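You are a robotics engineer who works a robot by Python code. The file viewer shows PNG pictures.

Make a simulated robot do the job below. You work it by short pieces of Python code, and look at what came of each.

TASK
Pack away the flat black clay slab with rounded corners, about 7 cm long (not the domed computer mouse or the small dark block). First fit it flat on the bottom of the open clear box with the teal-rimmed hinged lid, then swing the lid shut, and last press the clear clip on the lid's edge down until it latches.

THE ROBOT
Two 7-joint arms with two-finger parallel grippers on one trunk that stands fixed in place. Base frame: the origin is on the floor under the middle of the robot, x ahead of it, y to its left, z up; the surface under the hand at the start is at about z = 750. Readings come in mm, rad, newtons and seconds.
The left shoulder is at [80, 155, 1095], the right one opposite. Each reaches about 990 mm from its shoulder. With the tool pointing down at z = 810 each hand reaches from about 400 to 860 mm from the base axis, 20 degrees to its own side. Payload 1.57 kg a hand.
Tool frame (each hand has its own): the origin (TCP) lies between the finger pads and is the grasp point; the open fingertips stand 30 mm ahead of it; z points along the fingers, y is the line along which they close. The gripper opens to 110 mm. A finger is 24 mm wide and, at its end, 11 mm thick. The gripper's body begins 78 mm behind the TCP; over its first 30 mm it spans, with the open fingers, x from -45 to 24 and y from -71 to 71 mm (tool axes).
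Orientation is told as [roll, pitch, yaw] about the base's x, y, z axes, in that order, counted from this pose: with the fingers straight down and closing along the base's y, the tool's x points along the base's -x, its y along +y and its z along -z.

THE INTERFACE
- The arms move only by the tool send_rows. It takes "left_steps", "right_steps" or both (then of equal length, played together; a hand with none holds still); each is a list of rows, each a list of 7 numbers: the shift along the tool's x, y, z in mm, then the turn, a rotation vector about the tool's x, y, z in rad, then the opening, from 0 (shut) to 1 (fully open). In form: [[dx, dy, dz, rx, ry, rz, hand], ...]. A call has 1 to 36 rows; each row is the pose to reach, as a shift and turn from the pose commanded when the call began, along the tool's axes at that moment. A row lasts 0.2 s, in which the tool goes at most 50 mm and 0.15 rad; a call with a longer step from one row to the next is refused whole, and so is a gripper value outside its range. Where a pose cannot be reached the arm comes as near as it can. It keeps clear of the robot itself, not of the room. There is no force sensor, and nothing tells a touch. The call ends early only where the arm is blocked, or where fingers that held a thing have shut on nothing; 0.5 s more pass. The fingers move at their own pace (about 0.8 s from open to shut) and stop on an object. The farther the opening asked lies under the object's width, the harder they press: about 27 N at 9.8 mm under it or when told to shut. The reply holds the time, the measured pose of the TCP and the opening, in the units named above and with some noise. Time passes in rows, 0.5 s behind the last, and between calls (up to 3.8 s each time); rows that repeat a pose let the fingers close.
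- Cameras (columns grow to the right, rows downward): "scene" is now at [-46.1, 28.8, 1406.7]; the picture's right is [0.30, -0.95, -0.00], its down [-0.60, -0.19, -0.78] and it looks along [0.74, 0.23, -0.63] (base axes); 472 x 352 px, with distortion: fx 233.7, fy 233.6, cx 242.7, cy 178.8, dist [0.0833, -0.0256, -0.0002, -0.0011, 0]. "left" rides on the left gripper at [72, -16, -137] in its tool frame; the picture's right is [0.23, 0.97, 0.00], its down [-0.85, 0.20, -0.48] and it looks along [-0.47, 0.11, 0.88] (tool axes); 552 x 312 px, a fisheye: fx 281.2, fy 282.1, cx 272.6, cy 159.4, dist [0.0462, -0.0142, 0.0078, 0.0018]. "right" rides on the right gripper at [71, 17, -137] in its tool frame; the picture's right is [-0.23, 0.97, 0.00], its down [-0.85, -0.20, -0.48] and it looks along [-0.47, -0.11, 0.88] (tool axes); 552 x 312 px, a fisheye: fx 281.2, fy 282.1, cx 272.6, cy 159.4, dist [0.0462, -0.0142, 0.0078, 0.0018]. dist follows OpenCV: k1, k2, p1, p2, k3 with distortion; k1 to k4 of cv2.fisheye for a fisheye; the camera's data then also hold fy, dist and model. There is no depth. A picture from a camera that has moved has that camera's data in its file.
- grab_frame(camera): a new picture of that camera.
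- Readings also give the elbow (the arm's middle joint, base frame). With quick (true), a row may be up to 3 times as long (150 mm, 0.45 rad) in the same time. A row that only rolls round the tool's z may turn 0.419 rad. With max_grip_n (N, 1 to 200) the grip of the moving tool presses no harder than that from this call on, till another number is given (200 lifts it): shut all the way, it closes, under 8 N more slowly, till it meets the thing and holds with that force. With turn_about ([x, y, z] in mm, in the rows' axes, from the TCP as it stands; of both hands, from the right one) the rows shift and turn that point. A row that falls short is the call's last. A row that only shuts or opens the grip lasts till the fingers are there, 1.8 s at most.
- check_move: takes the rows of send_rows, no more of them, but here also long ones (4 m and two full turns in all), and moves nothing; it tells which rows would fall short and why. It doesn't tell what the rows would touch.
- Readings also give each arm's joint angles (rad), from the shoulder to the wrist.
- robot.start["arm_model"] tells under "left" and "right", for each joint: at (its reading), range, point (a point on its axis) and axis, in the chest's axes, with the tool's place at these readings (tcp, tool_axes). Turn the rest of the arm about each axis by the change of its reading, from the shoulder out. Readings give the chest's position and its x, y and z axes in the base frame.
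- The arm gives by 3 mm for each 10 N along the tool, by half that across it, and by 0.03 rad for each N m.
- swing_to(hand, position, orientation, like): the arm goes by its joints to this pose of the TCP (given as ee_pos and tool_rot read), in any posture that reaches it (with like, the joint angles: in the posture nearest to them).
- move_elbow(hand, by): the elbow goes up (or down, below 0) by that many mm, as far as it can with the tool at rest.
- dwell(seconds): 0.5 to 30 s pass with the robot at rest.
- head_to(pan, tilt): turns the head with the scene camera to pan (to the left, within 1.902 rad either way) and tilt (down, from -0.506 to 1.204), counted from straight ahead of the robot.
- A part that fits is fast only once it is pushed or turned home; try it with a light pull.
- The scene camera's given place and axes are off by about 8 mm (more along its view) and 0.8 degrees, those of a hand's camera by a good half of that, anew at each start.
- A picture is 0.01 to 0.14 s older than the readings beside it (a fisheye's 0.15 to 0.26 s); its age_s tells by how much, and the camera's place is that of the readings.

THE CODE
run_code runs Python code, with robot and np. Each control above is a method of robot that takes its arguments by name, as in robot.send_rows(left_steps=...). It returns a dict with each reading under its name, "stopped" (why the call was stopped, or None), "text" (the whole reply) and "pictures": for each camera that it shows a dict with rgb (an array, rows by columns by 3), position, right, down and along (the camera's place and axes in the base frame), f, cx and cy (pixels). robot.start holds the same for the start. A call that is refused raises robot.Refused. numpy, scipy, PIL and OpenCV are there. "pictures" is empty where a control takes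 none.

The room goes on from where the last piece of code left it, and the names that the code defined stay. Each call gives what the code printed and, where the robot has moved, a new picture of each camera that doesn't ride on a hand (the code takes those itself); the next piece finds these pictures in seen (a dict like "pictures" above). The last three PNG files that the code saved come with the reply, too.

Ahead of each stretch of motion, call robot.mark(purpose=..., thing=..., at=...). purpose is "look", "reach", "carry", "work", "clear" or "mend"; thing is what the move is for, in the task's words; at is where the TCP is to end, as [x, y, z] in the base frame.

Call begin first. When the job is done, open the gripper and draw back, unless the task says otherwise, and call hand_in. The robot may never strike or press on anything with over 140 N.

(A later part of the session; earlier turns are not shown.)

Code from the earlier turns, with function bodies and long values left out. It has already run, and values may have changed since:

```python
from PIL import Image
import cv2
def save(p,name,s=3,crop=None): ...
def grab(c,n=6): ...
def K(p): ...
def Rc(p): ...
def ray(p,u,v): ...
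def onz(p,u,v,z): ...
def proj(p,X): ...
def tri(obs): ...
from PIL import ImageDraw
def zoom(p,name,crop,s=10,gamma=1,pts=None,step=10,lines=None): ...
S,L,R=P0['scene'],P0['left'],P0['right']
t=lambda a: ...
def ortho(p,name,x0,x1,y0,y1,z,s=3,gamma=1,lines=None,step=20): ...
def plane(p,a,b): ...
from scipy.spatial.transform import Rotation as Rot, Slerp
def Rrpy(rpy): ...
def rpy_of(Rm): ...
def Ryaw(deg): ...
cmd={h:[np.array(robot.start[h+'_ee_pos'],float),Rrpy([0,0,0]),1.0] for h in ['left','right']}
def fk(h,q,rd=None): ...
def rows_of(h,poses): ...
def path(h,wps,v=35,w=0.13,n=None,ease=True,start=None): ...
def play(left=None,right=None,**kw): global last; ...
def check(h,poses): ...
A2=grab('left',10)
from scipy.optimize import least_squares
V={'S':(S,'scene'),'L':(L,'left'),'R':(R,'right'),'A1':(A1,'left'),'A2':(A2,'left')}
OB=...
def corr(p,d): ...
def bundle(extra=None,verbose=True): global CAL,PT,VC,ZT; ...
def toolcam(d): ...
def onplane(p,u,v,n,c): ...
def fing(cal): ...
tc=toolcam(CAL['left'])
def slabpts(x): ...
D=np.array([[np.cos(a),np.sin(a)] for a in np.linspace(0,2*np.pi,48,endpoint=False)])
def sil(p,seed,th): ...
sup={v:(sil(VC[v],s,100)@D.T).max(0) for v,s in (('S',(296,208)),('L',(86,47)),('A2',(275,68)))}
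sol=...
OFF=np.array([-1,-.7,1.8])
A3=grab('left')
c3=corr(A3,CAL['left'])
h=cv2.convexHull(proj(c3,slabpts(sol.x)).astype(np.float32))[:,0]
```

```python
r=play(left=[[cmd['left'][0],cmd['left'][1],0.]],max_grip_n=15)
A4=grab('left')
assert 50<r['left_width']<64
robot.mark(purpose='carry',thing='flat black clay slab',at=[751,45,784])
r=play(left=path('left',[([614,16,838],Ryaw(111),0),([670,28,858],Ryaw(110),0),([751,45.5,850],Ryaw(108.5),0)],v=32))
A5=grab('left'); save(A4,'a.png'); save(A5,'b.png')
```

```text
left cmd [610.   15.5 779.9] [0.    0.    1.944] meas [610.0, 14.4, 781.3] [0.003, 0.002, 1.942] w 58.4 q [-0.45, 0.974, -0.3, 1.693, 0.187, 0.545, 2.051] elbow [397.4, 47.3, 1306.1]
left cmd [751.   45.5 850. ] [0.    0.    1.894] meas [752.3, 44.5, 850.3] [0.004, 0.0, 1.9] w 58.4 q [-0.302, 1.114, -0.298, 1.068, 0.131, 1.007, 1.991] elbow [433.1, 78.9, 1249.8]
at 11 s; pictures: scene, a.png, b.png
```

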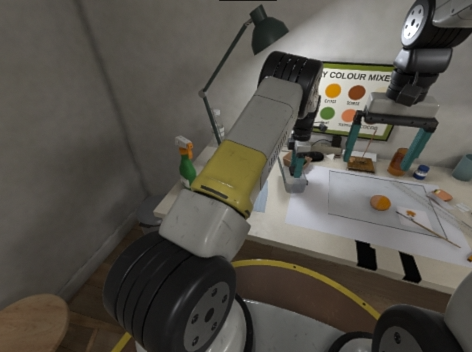

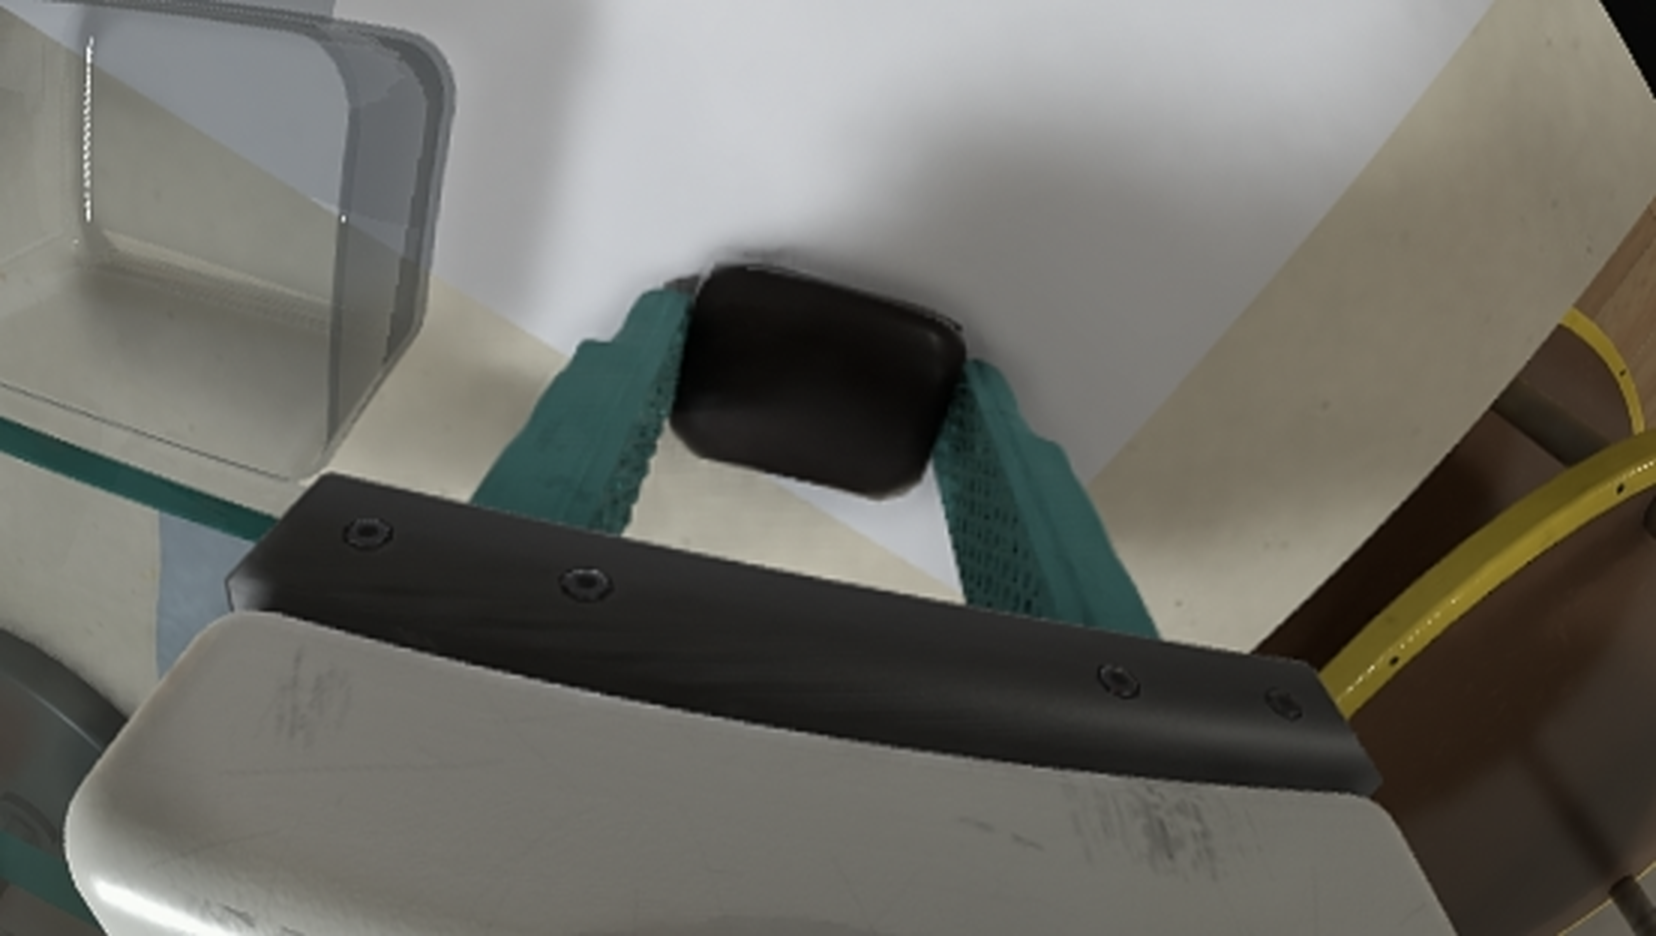

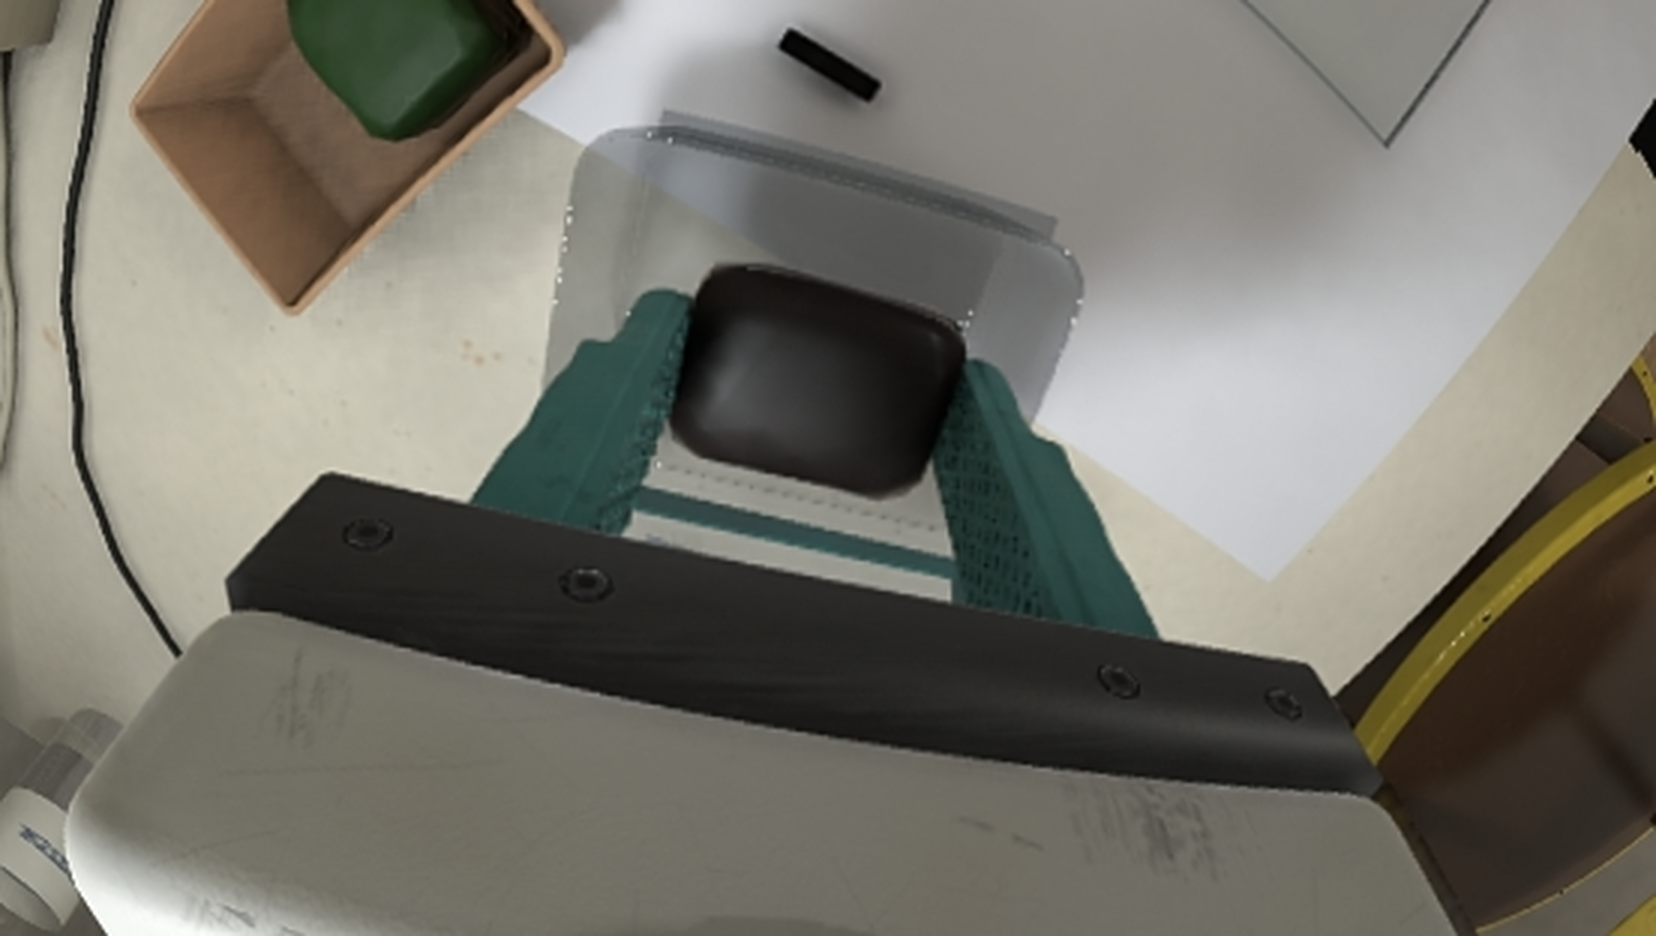

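```python
V['A5']=(A5,'left');V['A3']=(A3,'left')
OB['paper']['A5']=t((1270,582));OB['paper']['A3']=t((983,600));OB['glass1']['A5']=t((1387,146));OB['tray']['A5']=t((291,315))
OB.pop('g3')
bundle(fing,True)
yb=np.radians(18.5);U=np.array([np.cos(yb),np.sin(yb),0]);N=np.array([-np.sin(yb),np.cos(yb),0]);BC=np.array([751.5,44.7,0])
def B(u,n,z): return BC+u*U+n*N+[0,0,z]
def toB(X): X=np.array(X,float)-BC; return np.array([X@U,X@N,X[2]])
def rrect(a,b,r,z):
    o=[B(np.sign(np.cos(th))*(a/2-r)+r*np.cos(th),np.sign(np.sin(th))*(b/2-r)+r*np.sin(th),z) for th in np.linspace(0,2*np.pi,33)+.098]
    return np.concatenate([np.linspace(p,q,6) for p,q in zip(o,o[1:])])
zoom(A5,'a.png',(160,10,380,210),6,lines=[proj(VC['A5'],rrect(120.5,82,12,803))])
zoom(A3,'b.png',(0,0,170,190),6,lines=[proj(VC['A3'],rrect(120.5,82,12,803)),proj(VC['A3'],rrect(120.5,82,12,ZT))])
ortho(VC['A5'],'c.png',660,840,-40,120,803,s=6,gamma=1.3,step=10,lines=[rrect(120.5,82,12,803)])
```

```text
{'scene': array([ 2.489,  3.244, 12.152, -0.005,  0.01 ,  0.004]), 'left': array([ 2.165,  7.471, -4.907, -0.005,  0.002, -0.009]), 'right': array([ 1.415, -1.946,  5.446,  0.003, -0.001, -0.002])} sd [0.728 1.004 1.546 3.18  2.203 2.856] zt 746.7687767647674 1.651513184040767 cost 25.745186153928447
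cloth1 [561.9 122.9 746.7] {'S': [-0.1, -0.0], 'L': [0.3, -0.6], 'R': [-0.6, 0.3], 'A1': [-0.6, -0.3], 'A2': [0.0, 0.7]}
cloth2 [533.  312.8 747.6] {'S': [0.1, 0.1], 'L': [0.1, 0.1], 'R': [-0.1, -0.3], 'A1': [-0.2, 0.0]}
cloth3 [751.6 151.2 746.3] {'S': [0.1, -0.1], 'A1': [-0.3, 0.0], 'A2': [0.2, 0.2]}
paper [535.9  42.8 746.8] {'S': [-0.0, -0.3], 'L': [0.1, -0.2], 'R': [0.2, -0.6], 'A2': [0.4, -0.5], 'A5': [0.5, 0.3], 'A3': [-0.8, -0.2]}
glass1 [ 625.2 -102.1  749. ] {'S': [-0.2, 0.5], 'L': [-0.4, -0.2], 'R': [0.3, 0.2], 'A5': [-0.1, -0.1]}
glass2 [ 901.3 -104.5  744.9] {'S': [0.0, -0.0], 'L': [0.0, -0.0]}
tray [879.1 113.6 791.7] {'A1': [-0.1, 0.3], 'A2': [-0.2, -0.2], 'S': [-0.2, -0.2], 'A5': [0.3, -0.1]}
stain [503.2 261.4 746.7] {'L': [-0.0, 0.0], 'A1': [0.5, 0.0], 'R': [0.1, 0.6]}
switch [732.6 340.1 782.6] {'S': [0.4, 0.2], 'L': [0.1, 0.1], 'R': [0.1, -0.0]}
block [780.5 -14.5 749.9] {'L': [-0.1, 0.2], 'R': [-0.0, -0.2]}
g1 [787.7 108.8 812. ] {'A1': [-0.1, 0.0], 'A2': [0.1, 0.0]}
g2 [688.   77.3 810.5] {'A1': [0.5, -0.2], 'A2': [-0.4, -0.1]}
g2o [682.   71.5 806.7] {'A1': [-0.5, 0.1], 'A2': [0.4, 0.1], 'L': [0.0, -0.0]}
g3o [786.4 133.2 879.5] {'A1': [-0.1, 0.0], 'A2': [0.1, 0.0]}
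g4o [674.5 100.  883. ] {'A1': [0.2, -0.1], 'L': [-0.0, 0.5]}
at 11 s; pictures: a.png, b.png, c.png
```

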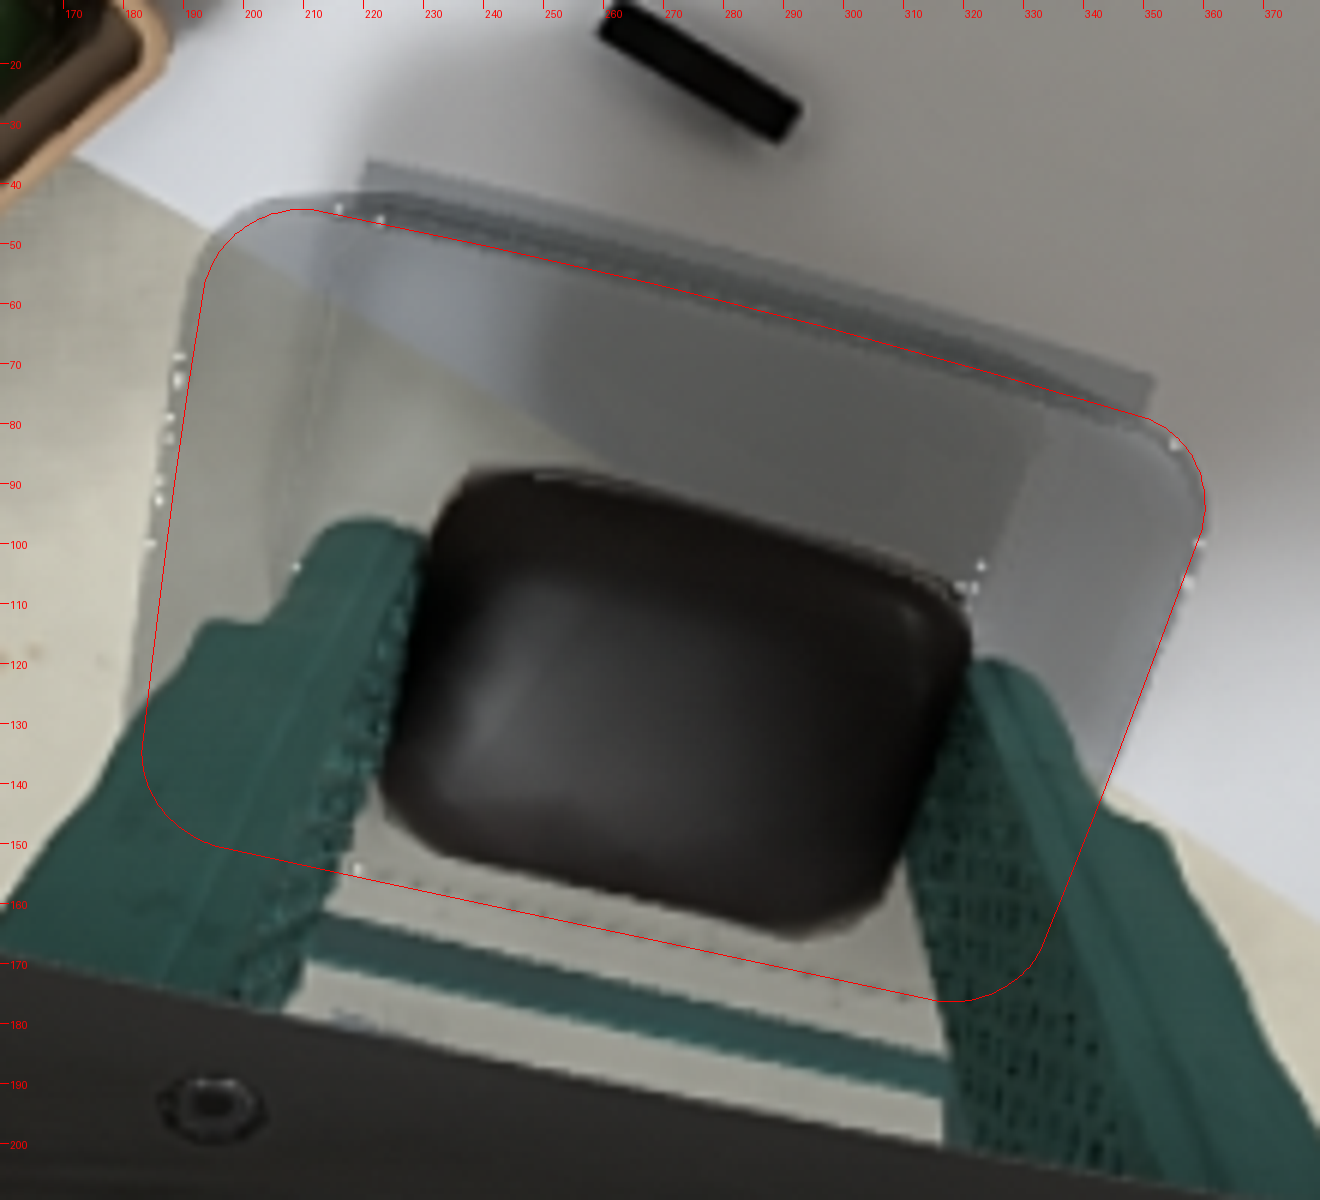

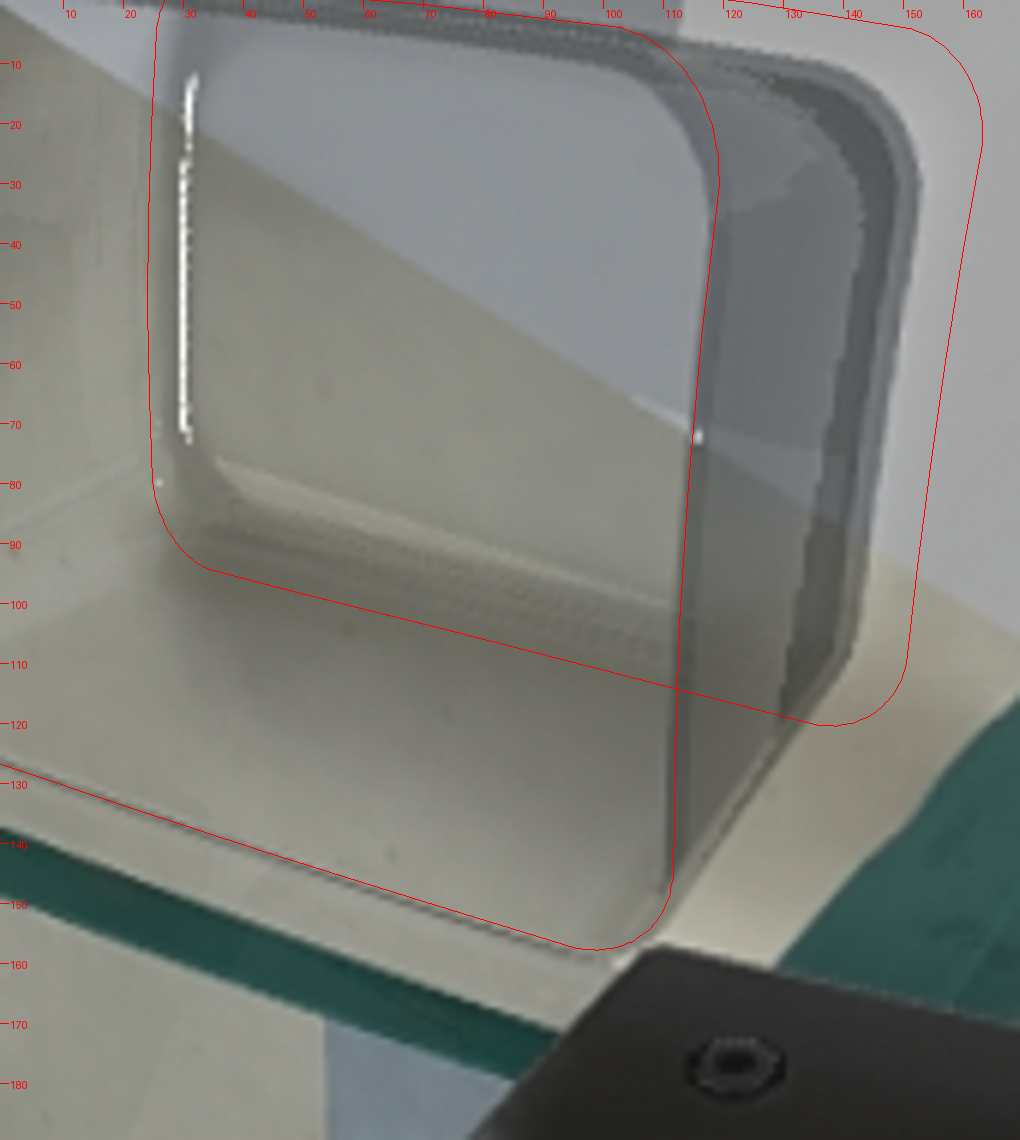

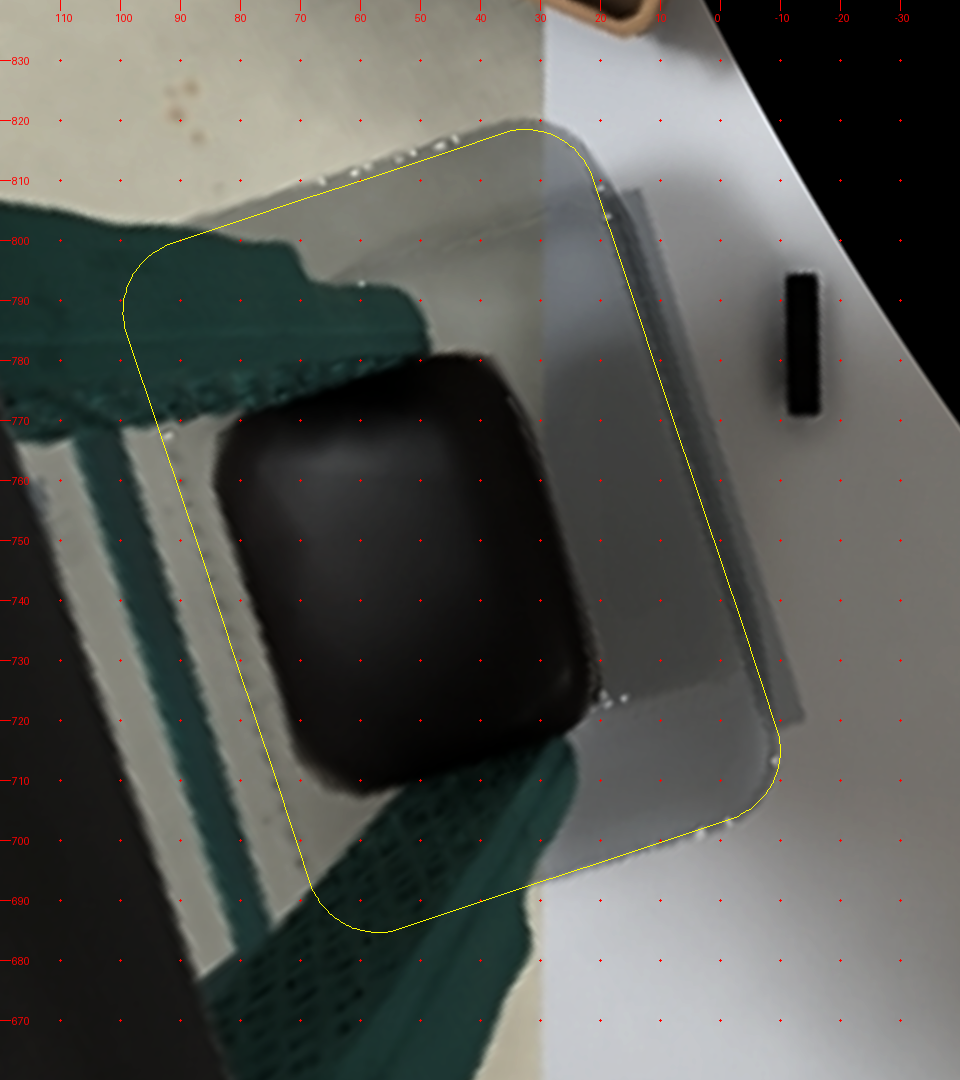

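```python
BC=np.array([752.2,44.7,0])
robot.mark(purpose='carry',thing='flat black clay slab',at=[752,45,784])
Rb=Ryaw(108.5)
r=play(left=[[np.array([751,45.4,z]),Rb,0] for z in (842,826,810,797,789,785,783.2)])
A6=grab('left'); save(A6,'a.png'); zoom(A6,'b.png',(170,50,380,200),6,gamma=.7);zoom(A5,'c.png',(170,50,380,200),6,gamma=.7)
```

```text
left cmd [751.   45.4 783.2] [0.    0.    1.894] meas [750.5, 44.3, 784.6] [-0.001, 0.0, 1.891] w 58.4 q [-0.284, 1.215, -0.29, 1.051, 0.143, 0.92, 1.979] elbow [448.3, 77.3, 1209.8]
at 12 s; pictures: scene, a.png, b.png, c.png
```

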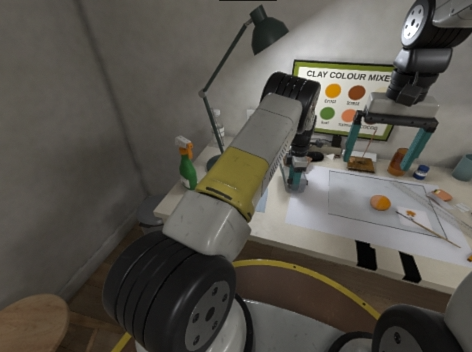

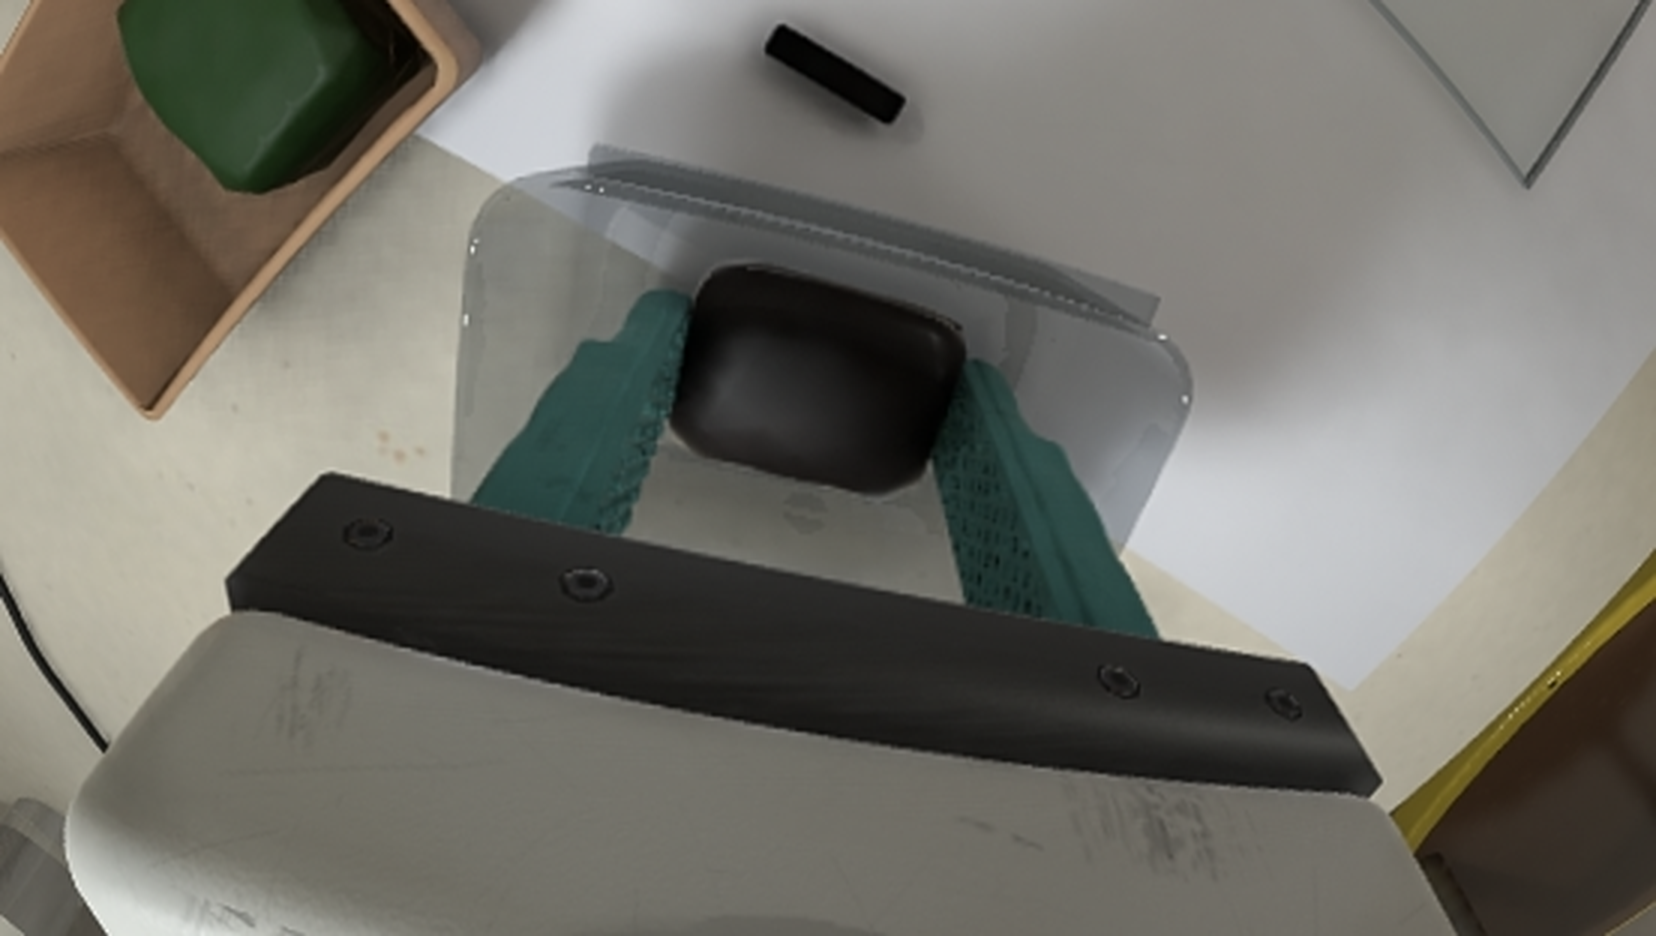

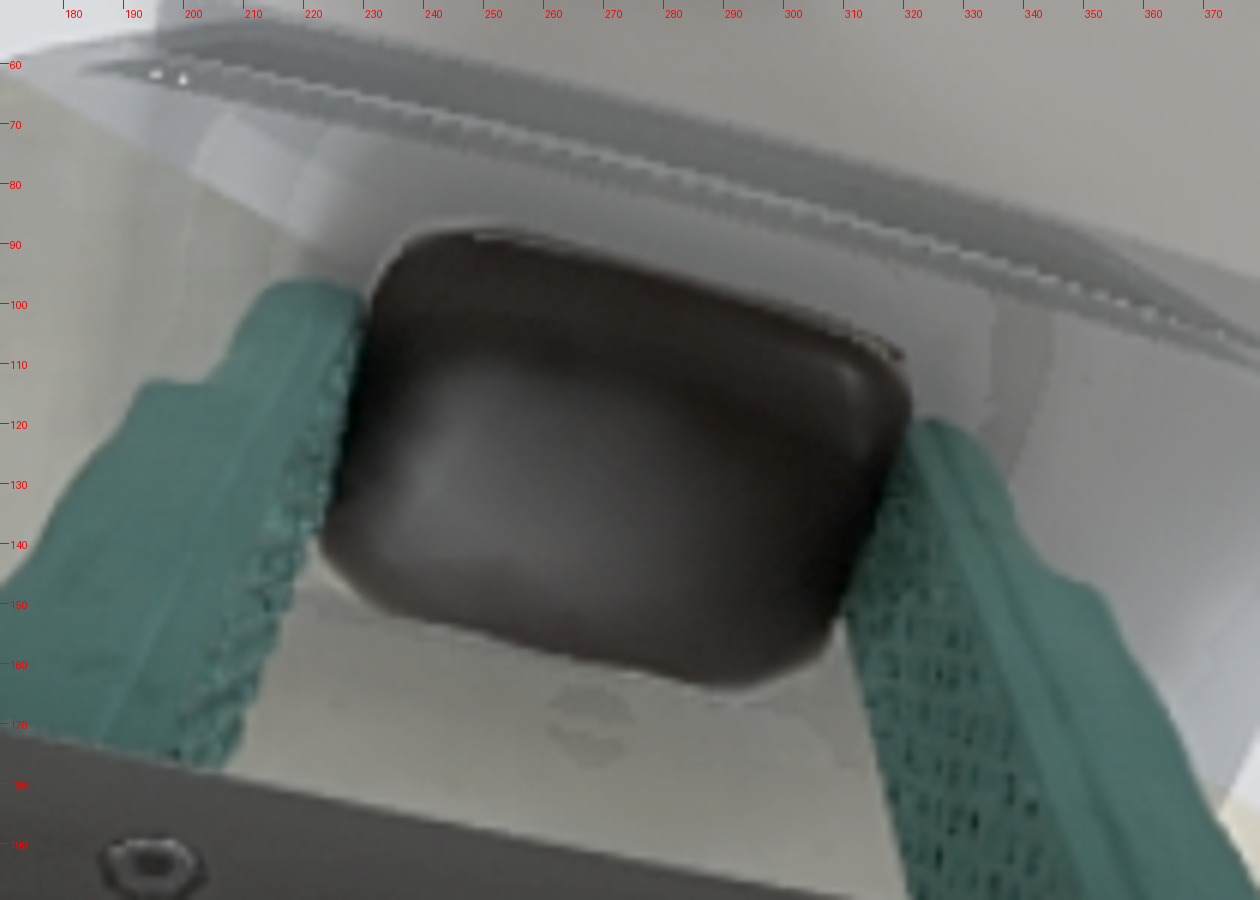

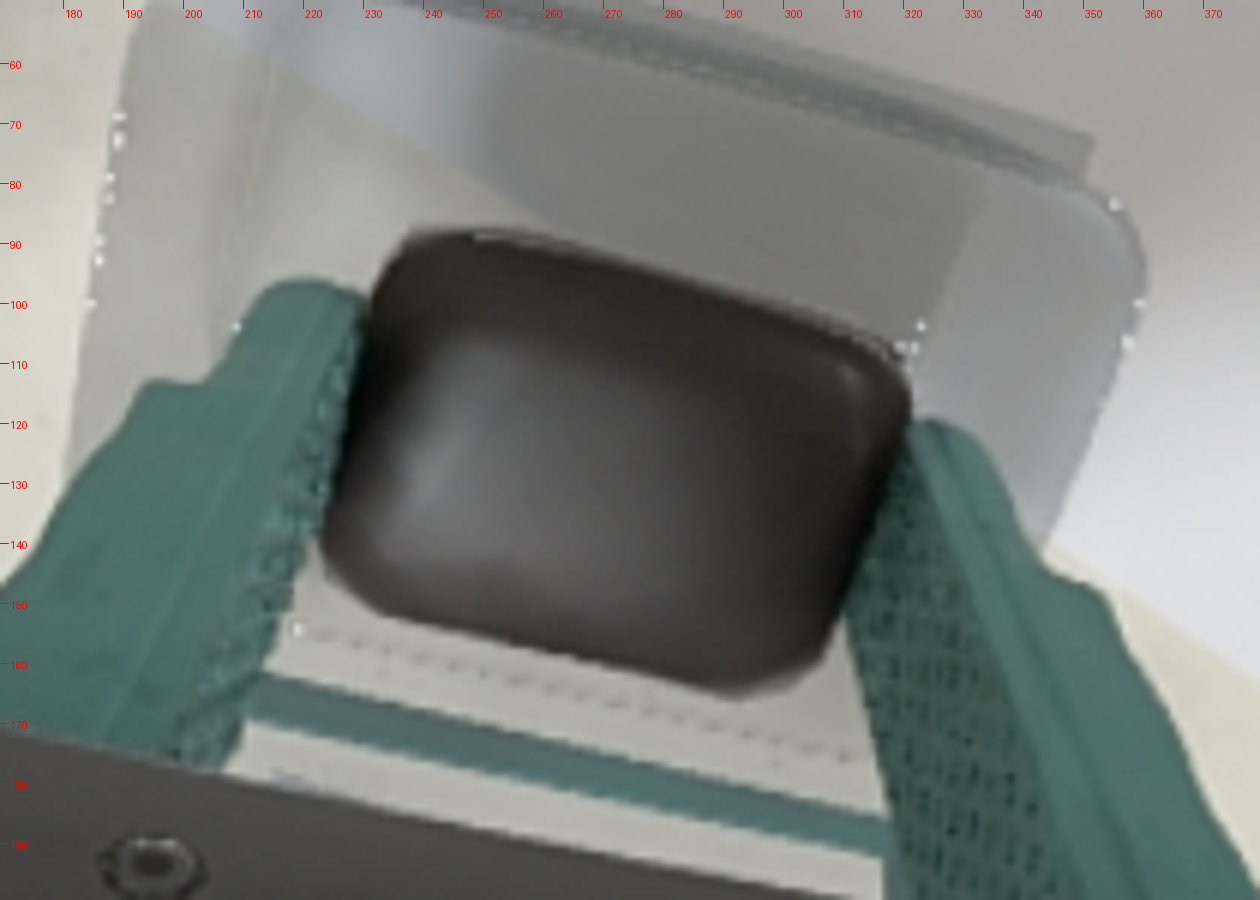

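```python
robot.mark(purpose='clear',thing='flat black clay slab',at=[751,45,850])
r=play(left=[[cmd['left'][0],Rb,.61]]+[[np.array([751.5,45.4,z]),Rb,.61] for z in (788,806,830,850)])
A7=grab('left'); save(A7,'a.png')
c6=corr(A6,CAL['left'])
print('ledge',[ (toB(x[0]),x[1]) for x in (tri([(VC['A5'],220.5,35.7),(c6,*t((592,143)))]),tri([(VC['A5'],352.3,72),(c6,*t((1161,297)))]))])
th=np.radians(110);m=np.sin(th)*N+np.cos(th)*np.array([0,0,1]);H=B(0,47,804)
for v,pts in {'A1':[(92,110),(153,77),(92.5,116),(125,102),(108,104),(130,93)],'A2':[(30,139),(20.5,161.5),(61,177.5),(68,178),(41,158),(67,166),(50,148),(79,156.5)]}.items():
    for uv in pts:
        X=toB(onplane(VC[v],*uv,m,m@H)); print(v,uv,X,np.hypot(X[1]-47,X[2]-804))
def planeview(p,name,O,a,b,ra,rb,s=7,gamma=1,step=10):
    As=np.arange(ra[0],ra[1],1/s);Bs=np.arange(rb[1],rb[0],-1/s)
    Bg,Ag=np.meshgrid(Bs,As,indexing='ij')
    X=O+Ag.reshape(-1,1)*a+Bg.reshape(-1,1)*b
    uv=proj(p,X).reshape(*Ag.shape,2).astype(np.float32)
    im=cv2.remap(p['rgb'],uv[...,0],uv[...,1],cv2.INTER_CUBIC); im=Image.fromarray(((im/255.)**gamma*255).astype(np.uint8));d=ImageDraw.Draw(im)
    for x in range(int(ra[0]//step+1)*step,int(ra[1]),step):
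        d.text(((x-ra[0])*s-5,2),str(x),fill='red')
        for y in range(int(rb[0]//step+1)*step,int(rb[1]),step):
            X_,Y_=(x-ra[0])*s,(rb[1]-y)*s; d.ellipse([X_-1,Y_-1,X_+1,Y_+1],fill='red'); d.text((2,Y_-5),str(y),fill='red')
    im.save(name)
dl=-np.cos(th)*N+np.sin(th)*np.array([0,0,1])
planeview(VC['A1'],'b.png',H,U,dl,(-75,75),(-10,130))
planeview(VC['A2'],'c.png',H,U,dl,(-75,75),(-10,130))
```

```text
left cmd [751.5  45.4 850. ] [0.    0.    1.894] meas [751.5, 44.6, 850.5] [-0.001, 0.0, 1.891] w 67.4 q [-0.305, 1.117, -0.305, 1.063, 0.136, 1.009, 1.983] elbow [434.0, 80.1, 1252.0]
ledge [(array([ 47.427, -44.767, 778.838]), [array([0.2, 0.5]), array([-0.3, -0.7])]), (array([-47.067, -47.172, 809.691]), [array([ 0.4, -0.5]), array([-0.6,  0.7])])]
A1 (92, 110) [ 34.691  80.065 894.845] 96.67485389676331
A1 (153, 77) [-40.162  79.759 894.005] 95.78139438150846
A1 (92.5, 116) [ 27.183  84.656 907.459] 110.09830791585225
A1 (125, 102) [-16.262  86.97  913.816] 116.86374466064092
A1 (108, 104) [  9.71   82.277 900.922] 103.14245603118307
A1 (130, 93) [-17.566  82.786 902.321] 104.6312572984233
A2 (30, 139) [ 32.054  77.822 888.683] 90.1178315049563
A2 (20.5, 161.5) [ 25.687  85.235 909.05 ] 111.79222248666615
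A2 (61, 177.5) [-16.237  85.851 910.743] 113.59367161196236
A2 (68, 178) [-21.748  85.404 909.515] 112.28634264429371
A2 (41, 158) [  9.929  82.382 901.212] 103.45098081538988
A2 (67, 166) [-15.43   82.337 901.087] 103.31733049746991
A2 (50, 148) [  8.181  78.718 891.144] 92.73629050198288
A2 (79, 156.5) [-20.113  78.715 891.136] 92.72802451288722
at 14 s; pictures: scene, a.png, b.png, c.png
```

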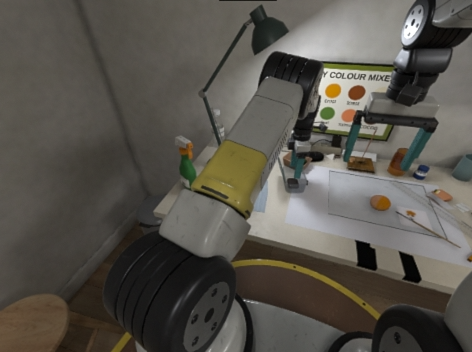

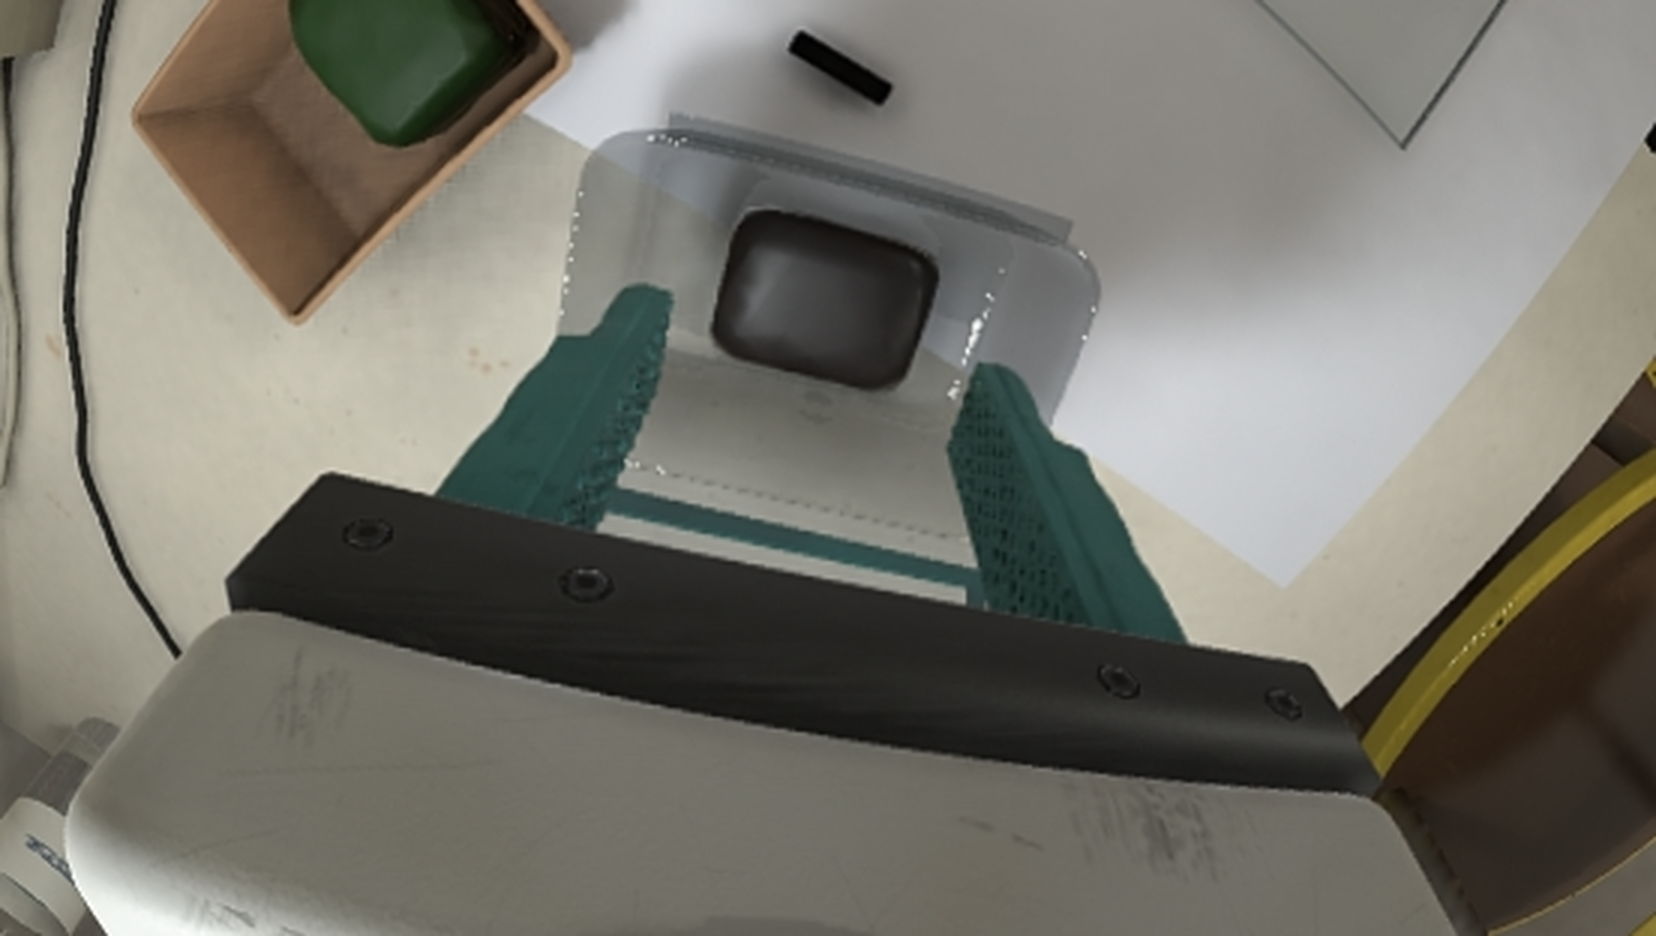

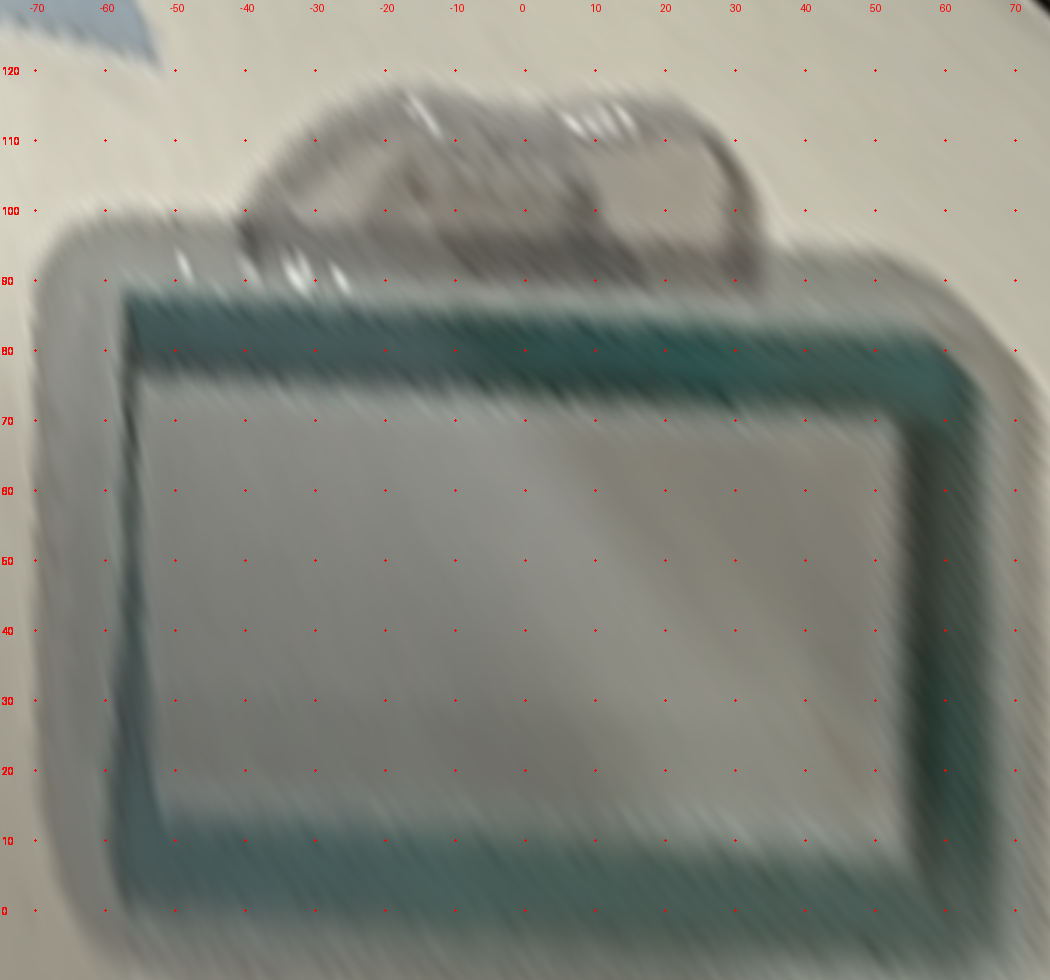

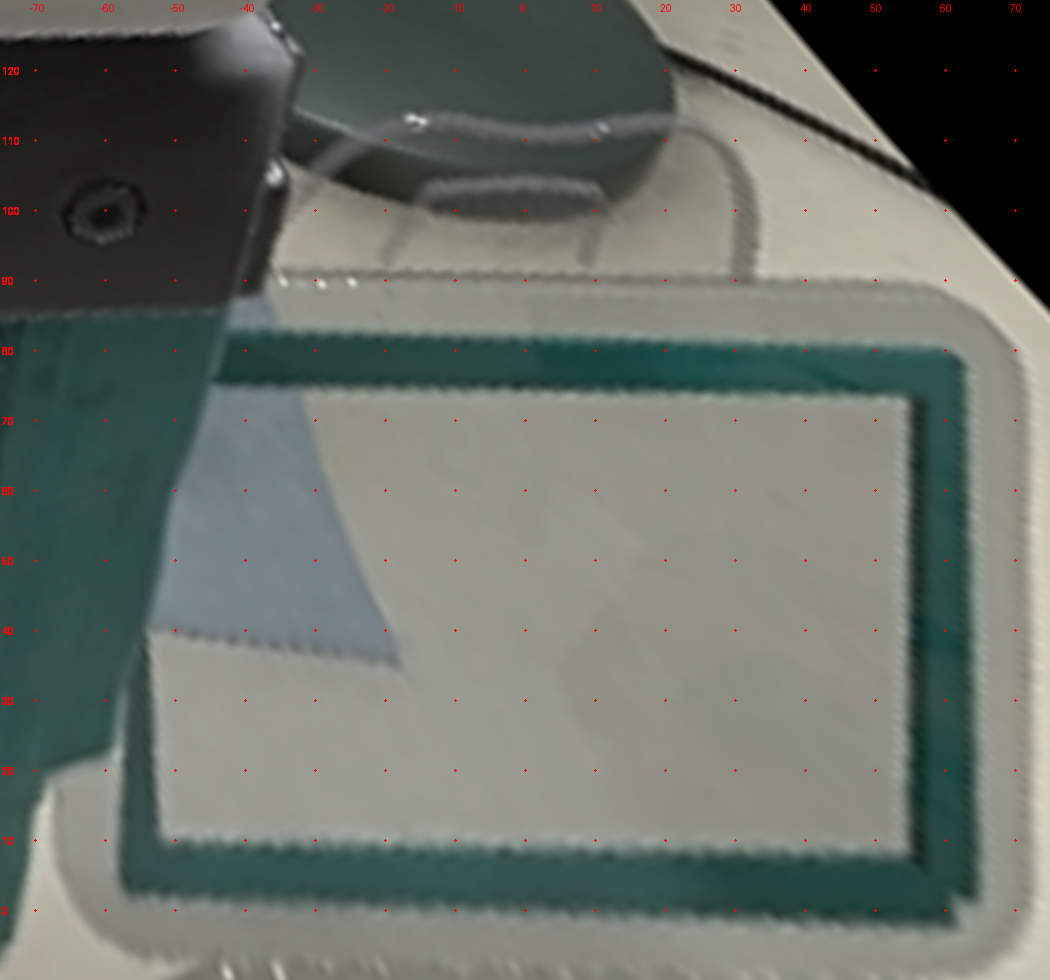

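```python
Z=np.array([0,0,1.])
def Rlean(a): return Rot.from_rotvec(-U*np.radians(a)).as_matrix()@Rb   # a>0: hand leans to the left
def tip(u,n,z,a,g=0.):
    Rm=Rlean(a); return [B(u,n,z)-30*Rm[:,2],Rm,g]
print(toB(BC+Rlean(40)[:,2]))
def arc(th,a=40,r=55,u=-5,off=5.5):
    T=np.radians(th);o=off+11*abs(np.sin(T-np.radians(a)))
    return tip(u,44-r*np.cos(T)+o*np.sin(T),803+r*np.sin(T)+o*np.cos(T),a)
wps=[tip(-68,6,836,8),tip(-103,48,848,23),tip(-90,94,850,36),tip(-5,90,848,40)]
pp=path('left',wps,v=36,w=.14)
for q in pp:q[2]=0.
lid=np.array([H+u*U+r_*dl+o*m for u in np.arange(-69,70,4.) for r_ in np.arange(-6,117,4.) for o in (-3,6) if r_<92 or abs(u)<36])
def dist(pose,X):
    c=(X-pose[0])@pose[1]; out=[]
    for lo,hi in (([-12,-17,-78],[12,17,30]),([-45,-71,-130],[24,71,-78]),([40,-45,-165],[100,15,-112])):
        out.append(np.linalg.norm(np.maximum(0,np.maximum(lo-c,c-hi)),axis=1).min())
    return np.round(out,1)
for q in pp: print(toB(q[0]+30*q[1][:,2]).round(),dist(q,lid),'wrist',(q[0]-243*q[1][:,2]).round())
r=check('left',pp+[arc(a) for a in (110,90,70,50,30,10,0)])
print({k:v for k,v in r.items() if k!='pictures'})
```

```text
[-0.    -0.643 -0.766]
[-20.  -1. 824.] [ 38.   40.3 131.8] wrist [ 730.   46. 1097.]
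[-54.   2. 833.] [ 37.   33.8 124.4] wrist [ 691.   57. 1104.]
[-82.  13. 840.] [ 29.7  24.3 109.8] wrist [ 653.   84. 1107.]
[-102.   38.  847.] [17.5 31.1 91.7] wrist [ 614.  136. 1104.]
[-99.  65. 849.] [13.1 42.  84.5] wrist [ 598.  194. 1091.]
[-90.  93. 850.] [10.9 61.6 95.5] wrist [ 587.  254. 1072.]
[-72. 102. 849.] [ 18.5  69.9 100.9] wrist [ 599.  276. 1066.]
[-30.  97. 849.] [14.8 67.3 98.7] wrist [ 638.  291. 1060.]
[ -5.  90. 848.] [ 8.3 61.8 94.2] wrist [ 663.  295. 1057.]
every row is in reach
{'stopped': None, 'text': 'every row is in reach', 'every row is in reach': ''}
at 14 s; pictures: scene
```

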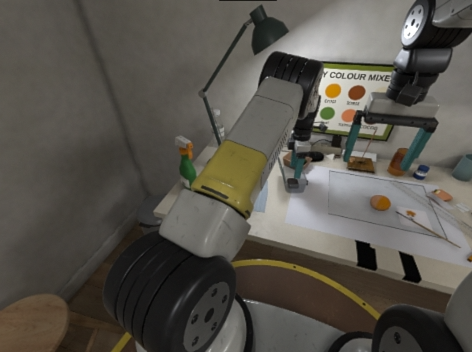

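```python
print('nozzle',tri([(VC['S'],*t((571,438))),(VC['L'],*t((915,365)))]))
print('base',onz(VC['L'],*t((915,270)),750),onz(VC['R'],*t((1610,250)),750))
X=tri([(VC['S'],*t((571,438))),(VC['L'],*t((915,365)))])[0]
print([onz(VC['L'],*t(a),X[2]+10) for a in ((895,370),(920,410),(1040,520))])
zoom(S,'a.png',(165,120,225,200),10)
```

```text
nozzle (array([595.994, 411.993, 962.782]), [array([ 0.5, -0.1]), array([ 1.6, -0.5])])
base [612.754 437.359 750.   ] [619.76  453.072 750.   ]
[array([596.799, 402.404, 972.782]), array([608.962, 414.835, 972.782]), array([641.116, 472.239, 972.782])]
at 14 s; pictures: a.png
```

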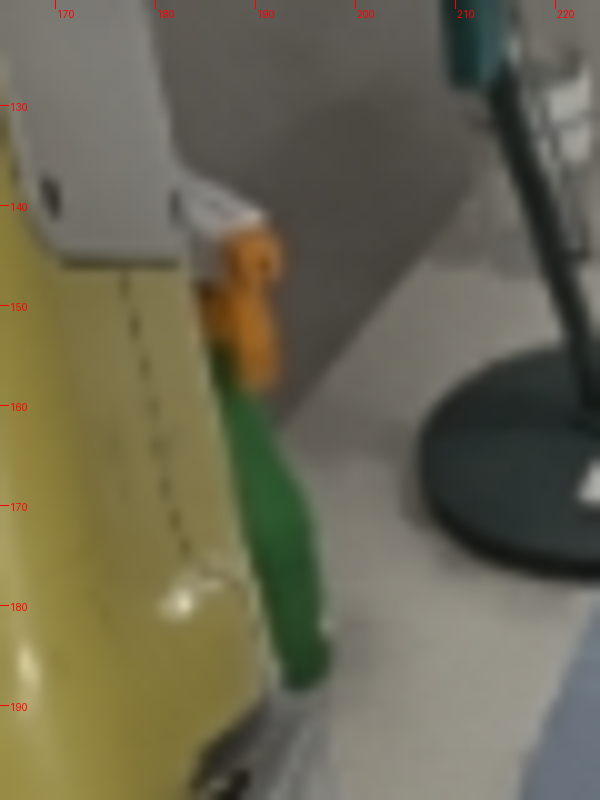

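```python
wps=[tip(-68,6,837,8),tip(-105,48,848,23),tip(-90,96,850,36),tip(-5,89,848,40)]
pp=path('left',wps,v=31,w=.14)
for q in pp:q[2]=0.
robot.mark(purpose='reach',thing='teal-rimmed hinged lid',at=pp[-1][0].round().tolist())
r=play(left=pp)
A8=grab('left'); save(A8,'a.png'); S8=grab('scene'); zoom(S8,'b.png',(220,90,340,210),8)
```

```text
left cmd [713.1 145.8 871. ] [0.    0.698 1.894] meas [713.0, 145.3, 870.2] [0.006, 0.696, 1.899] w 16.9 q [0.407, 0.918, 0.265, 1.484, 0.506, 0.737, 1.25] elbow [392.6, 308.8, 1279.7]
at 17 s; pictures: scene, a.png, b.png
```

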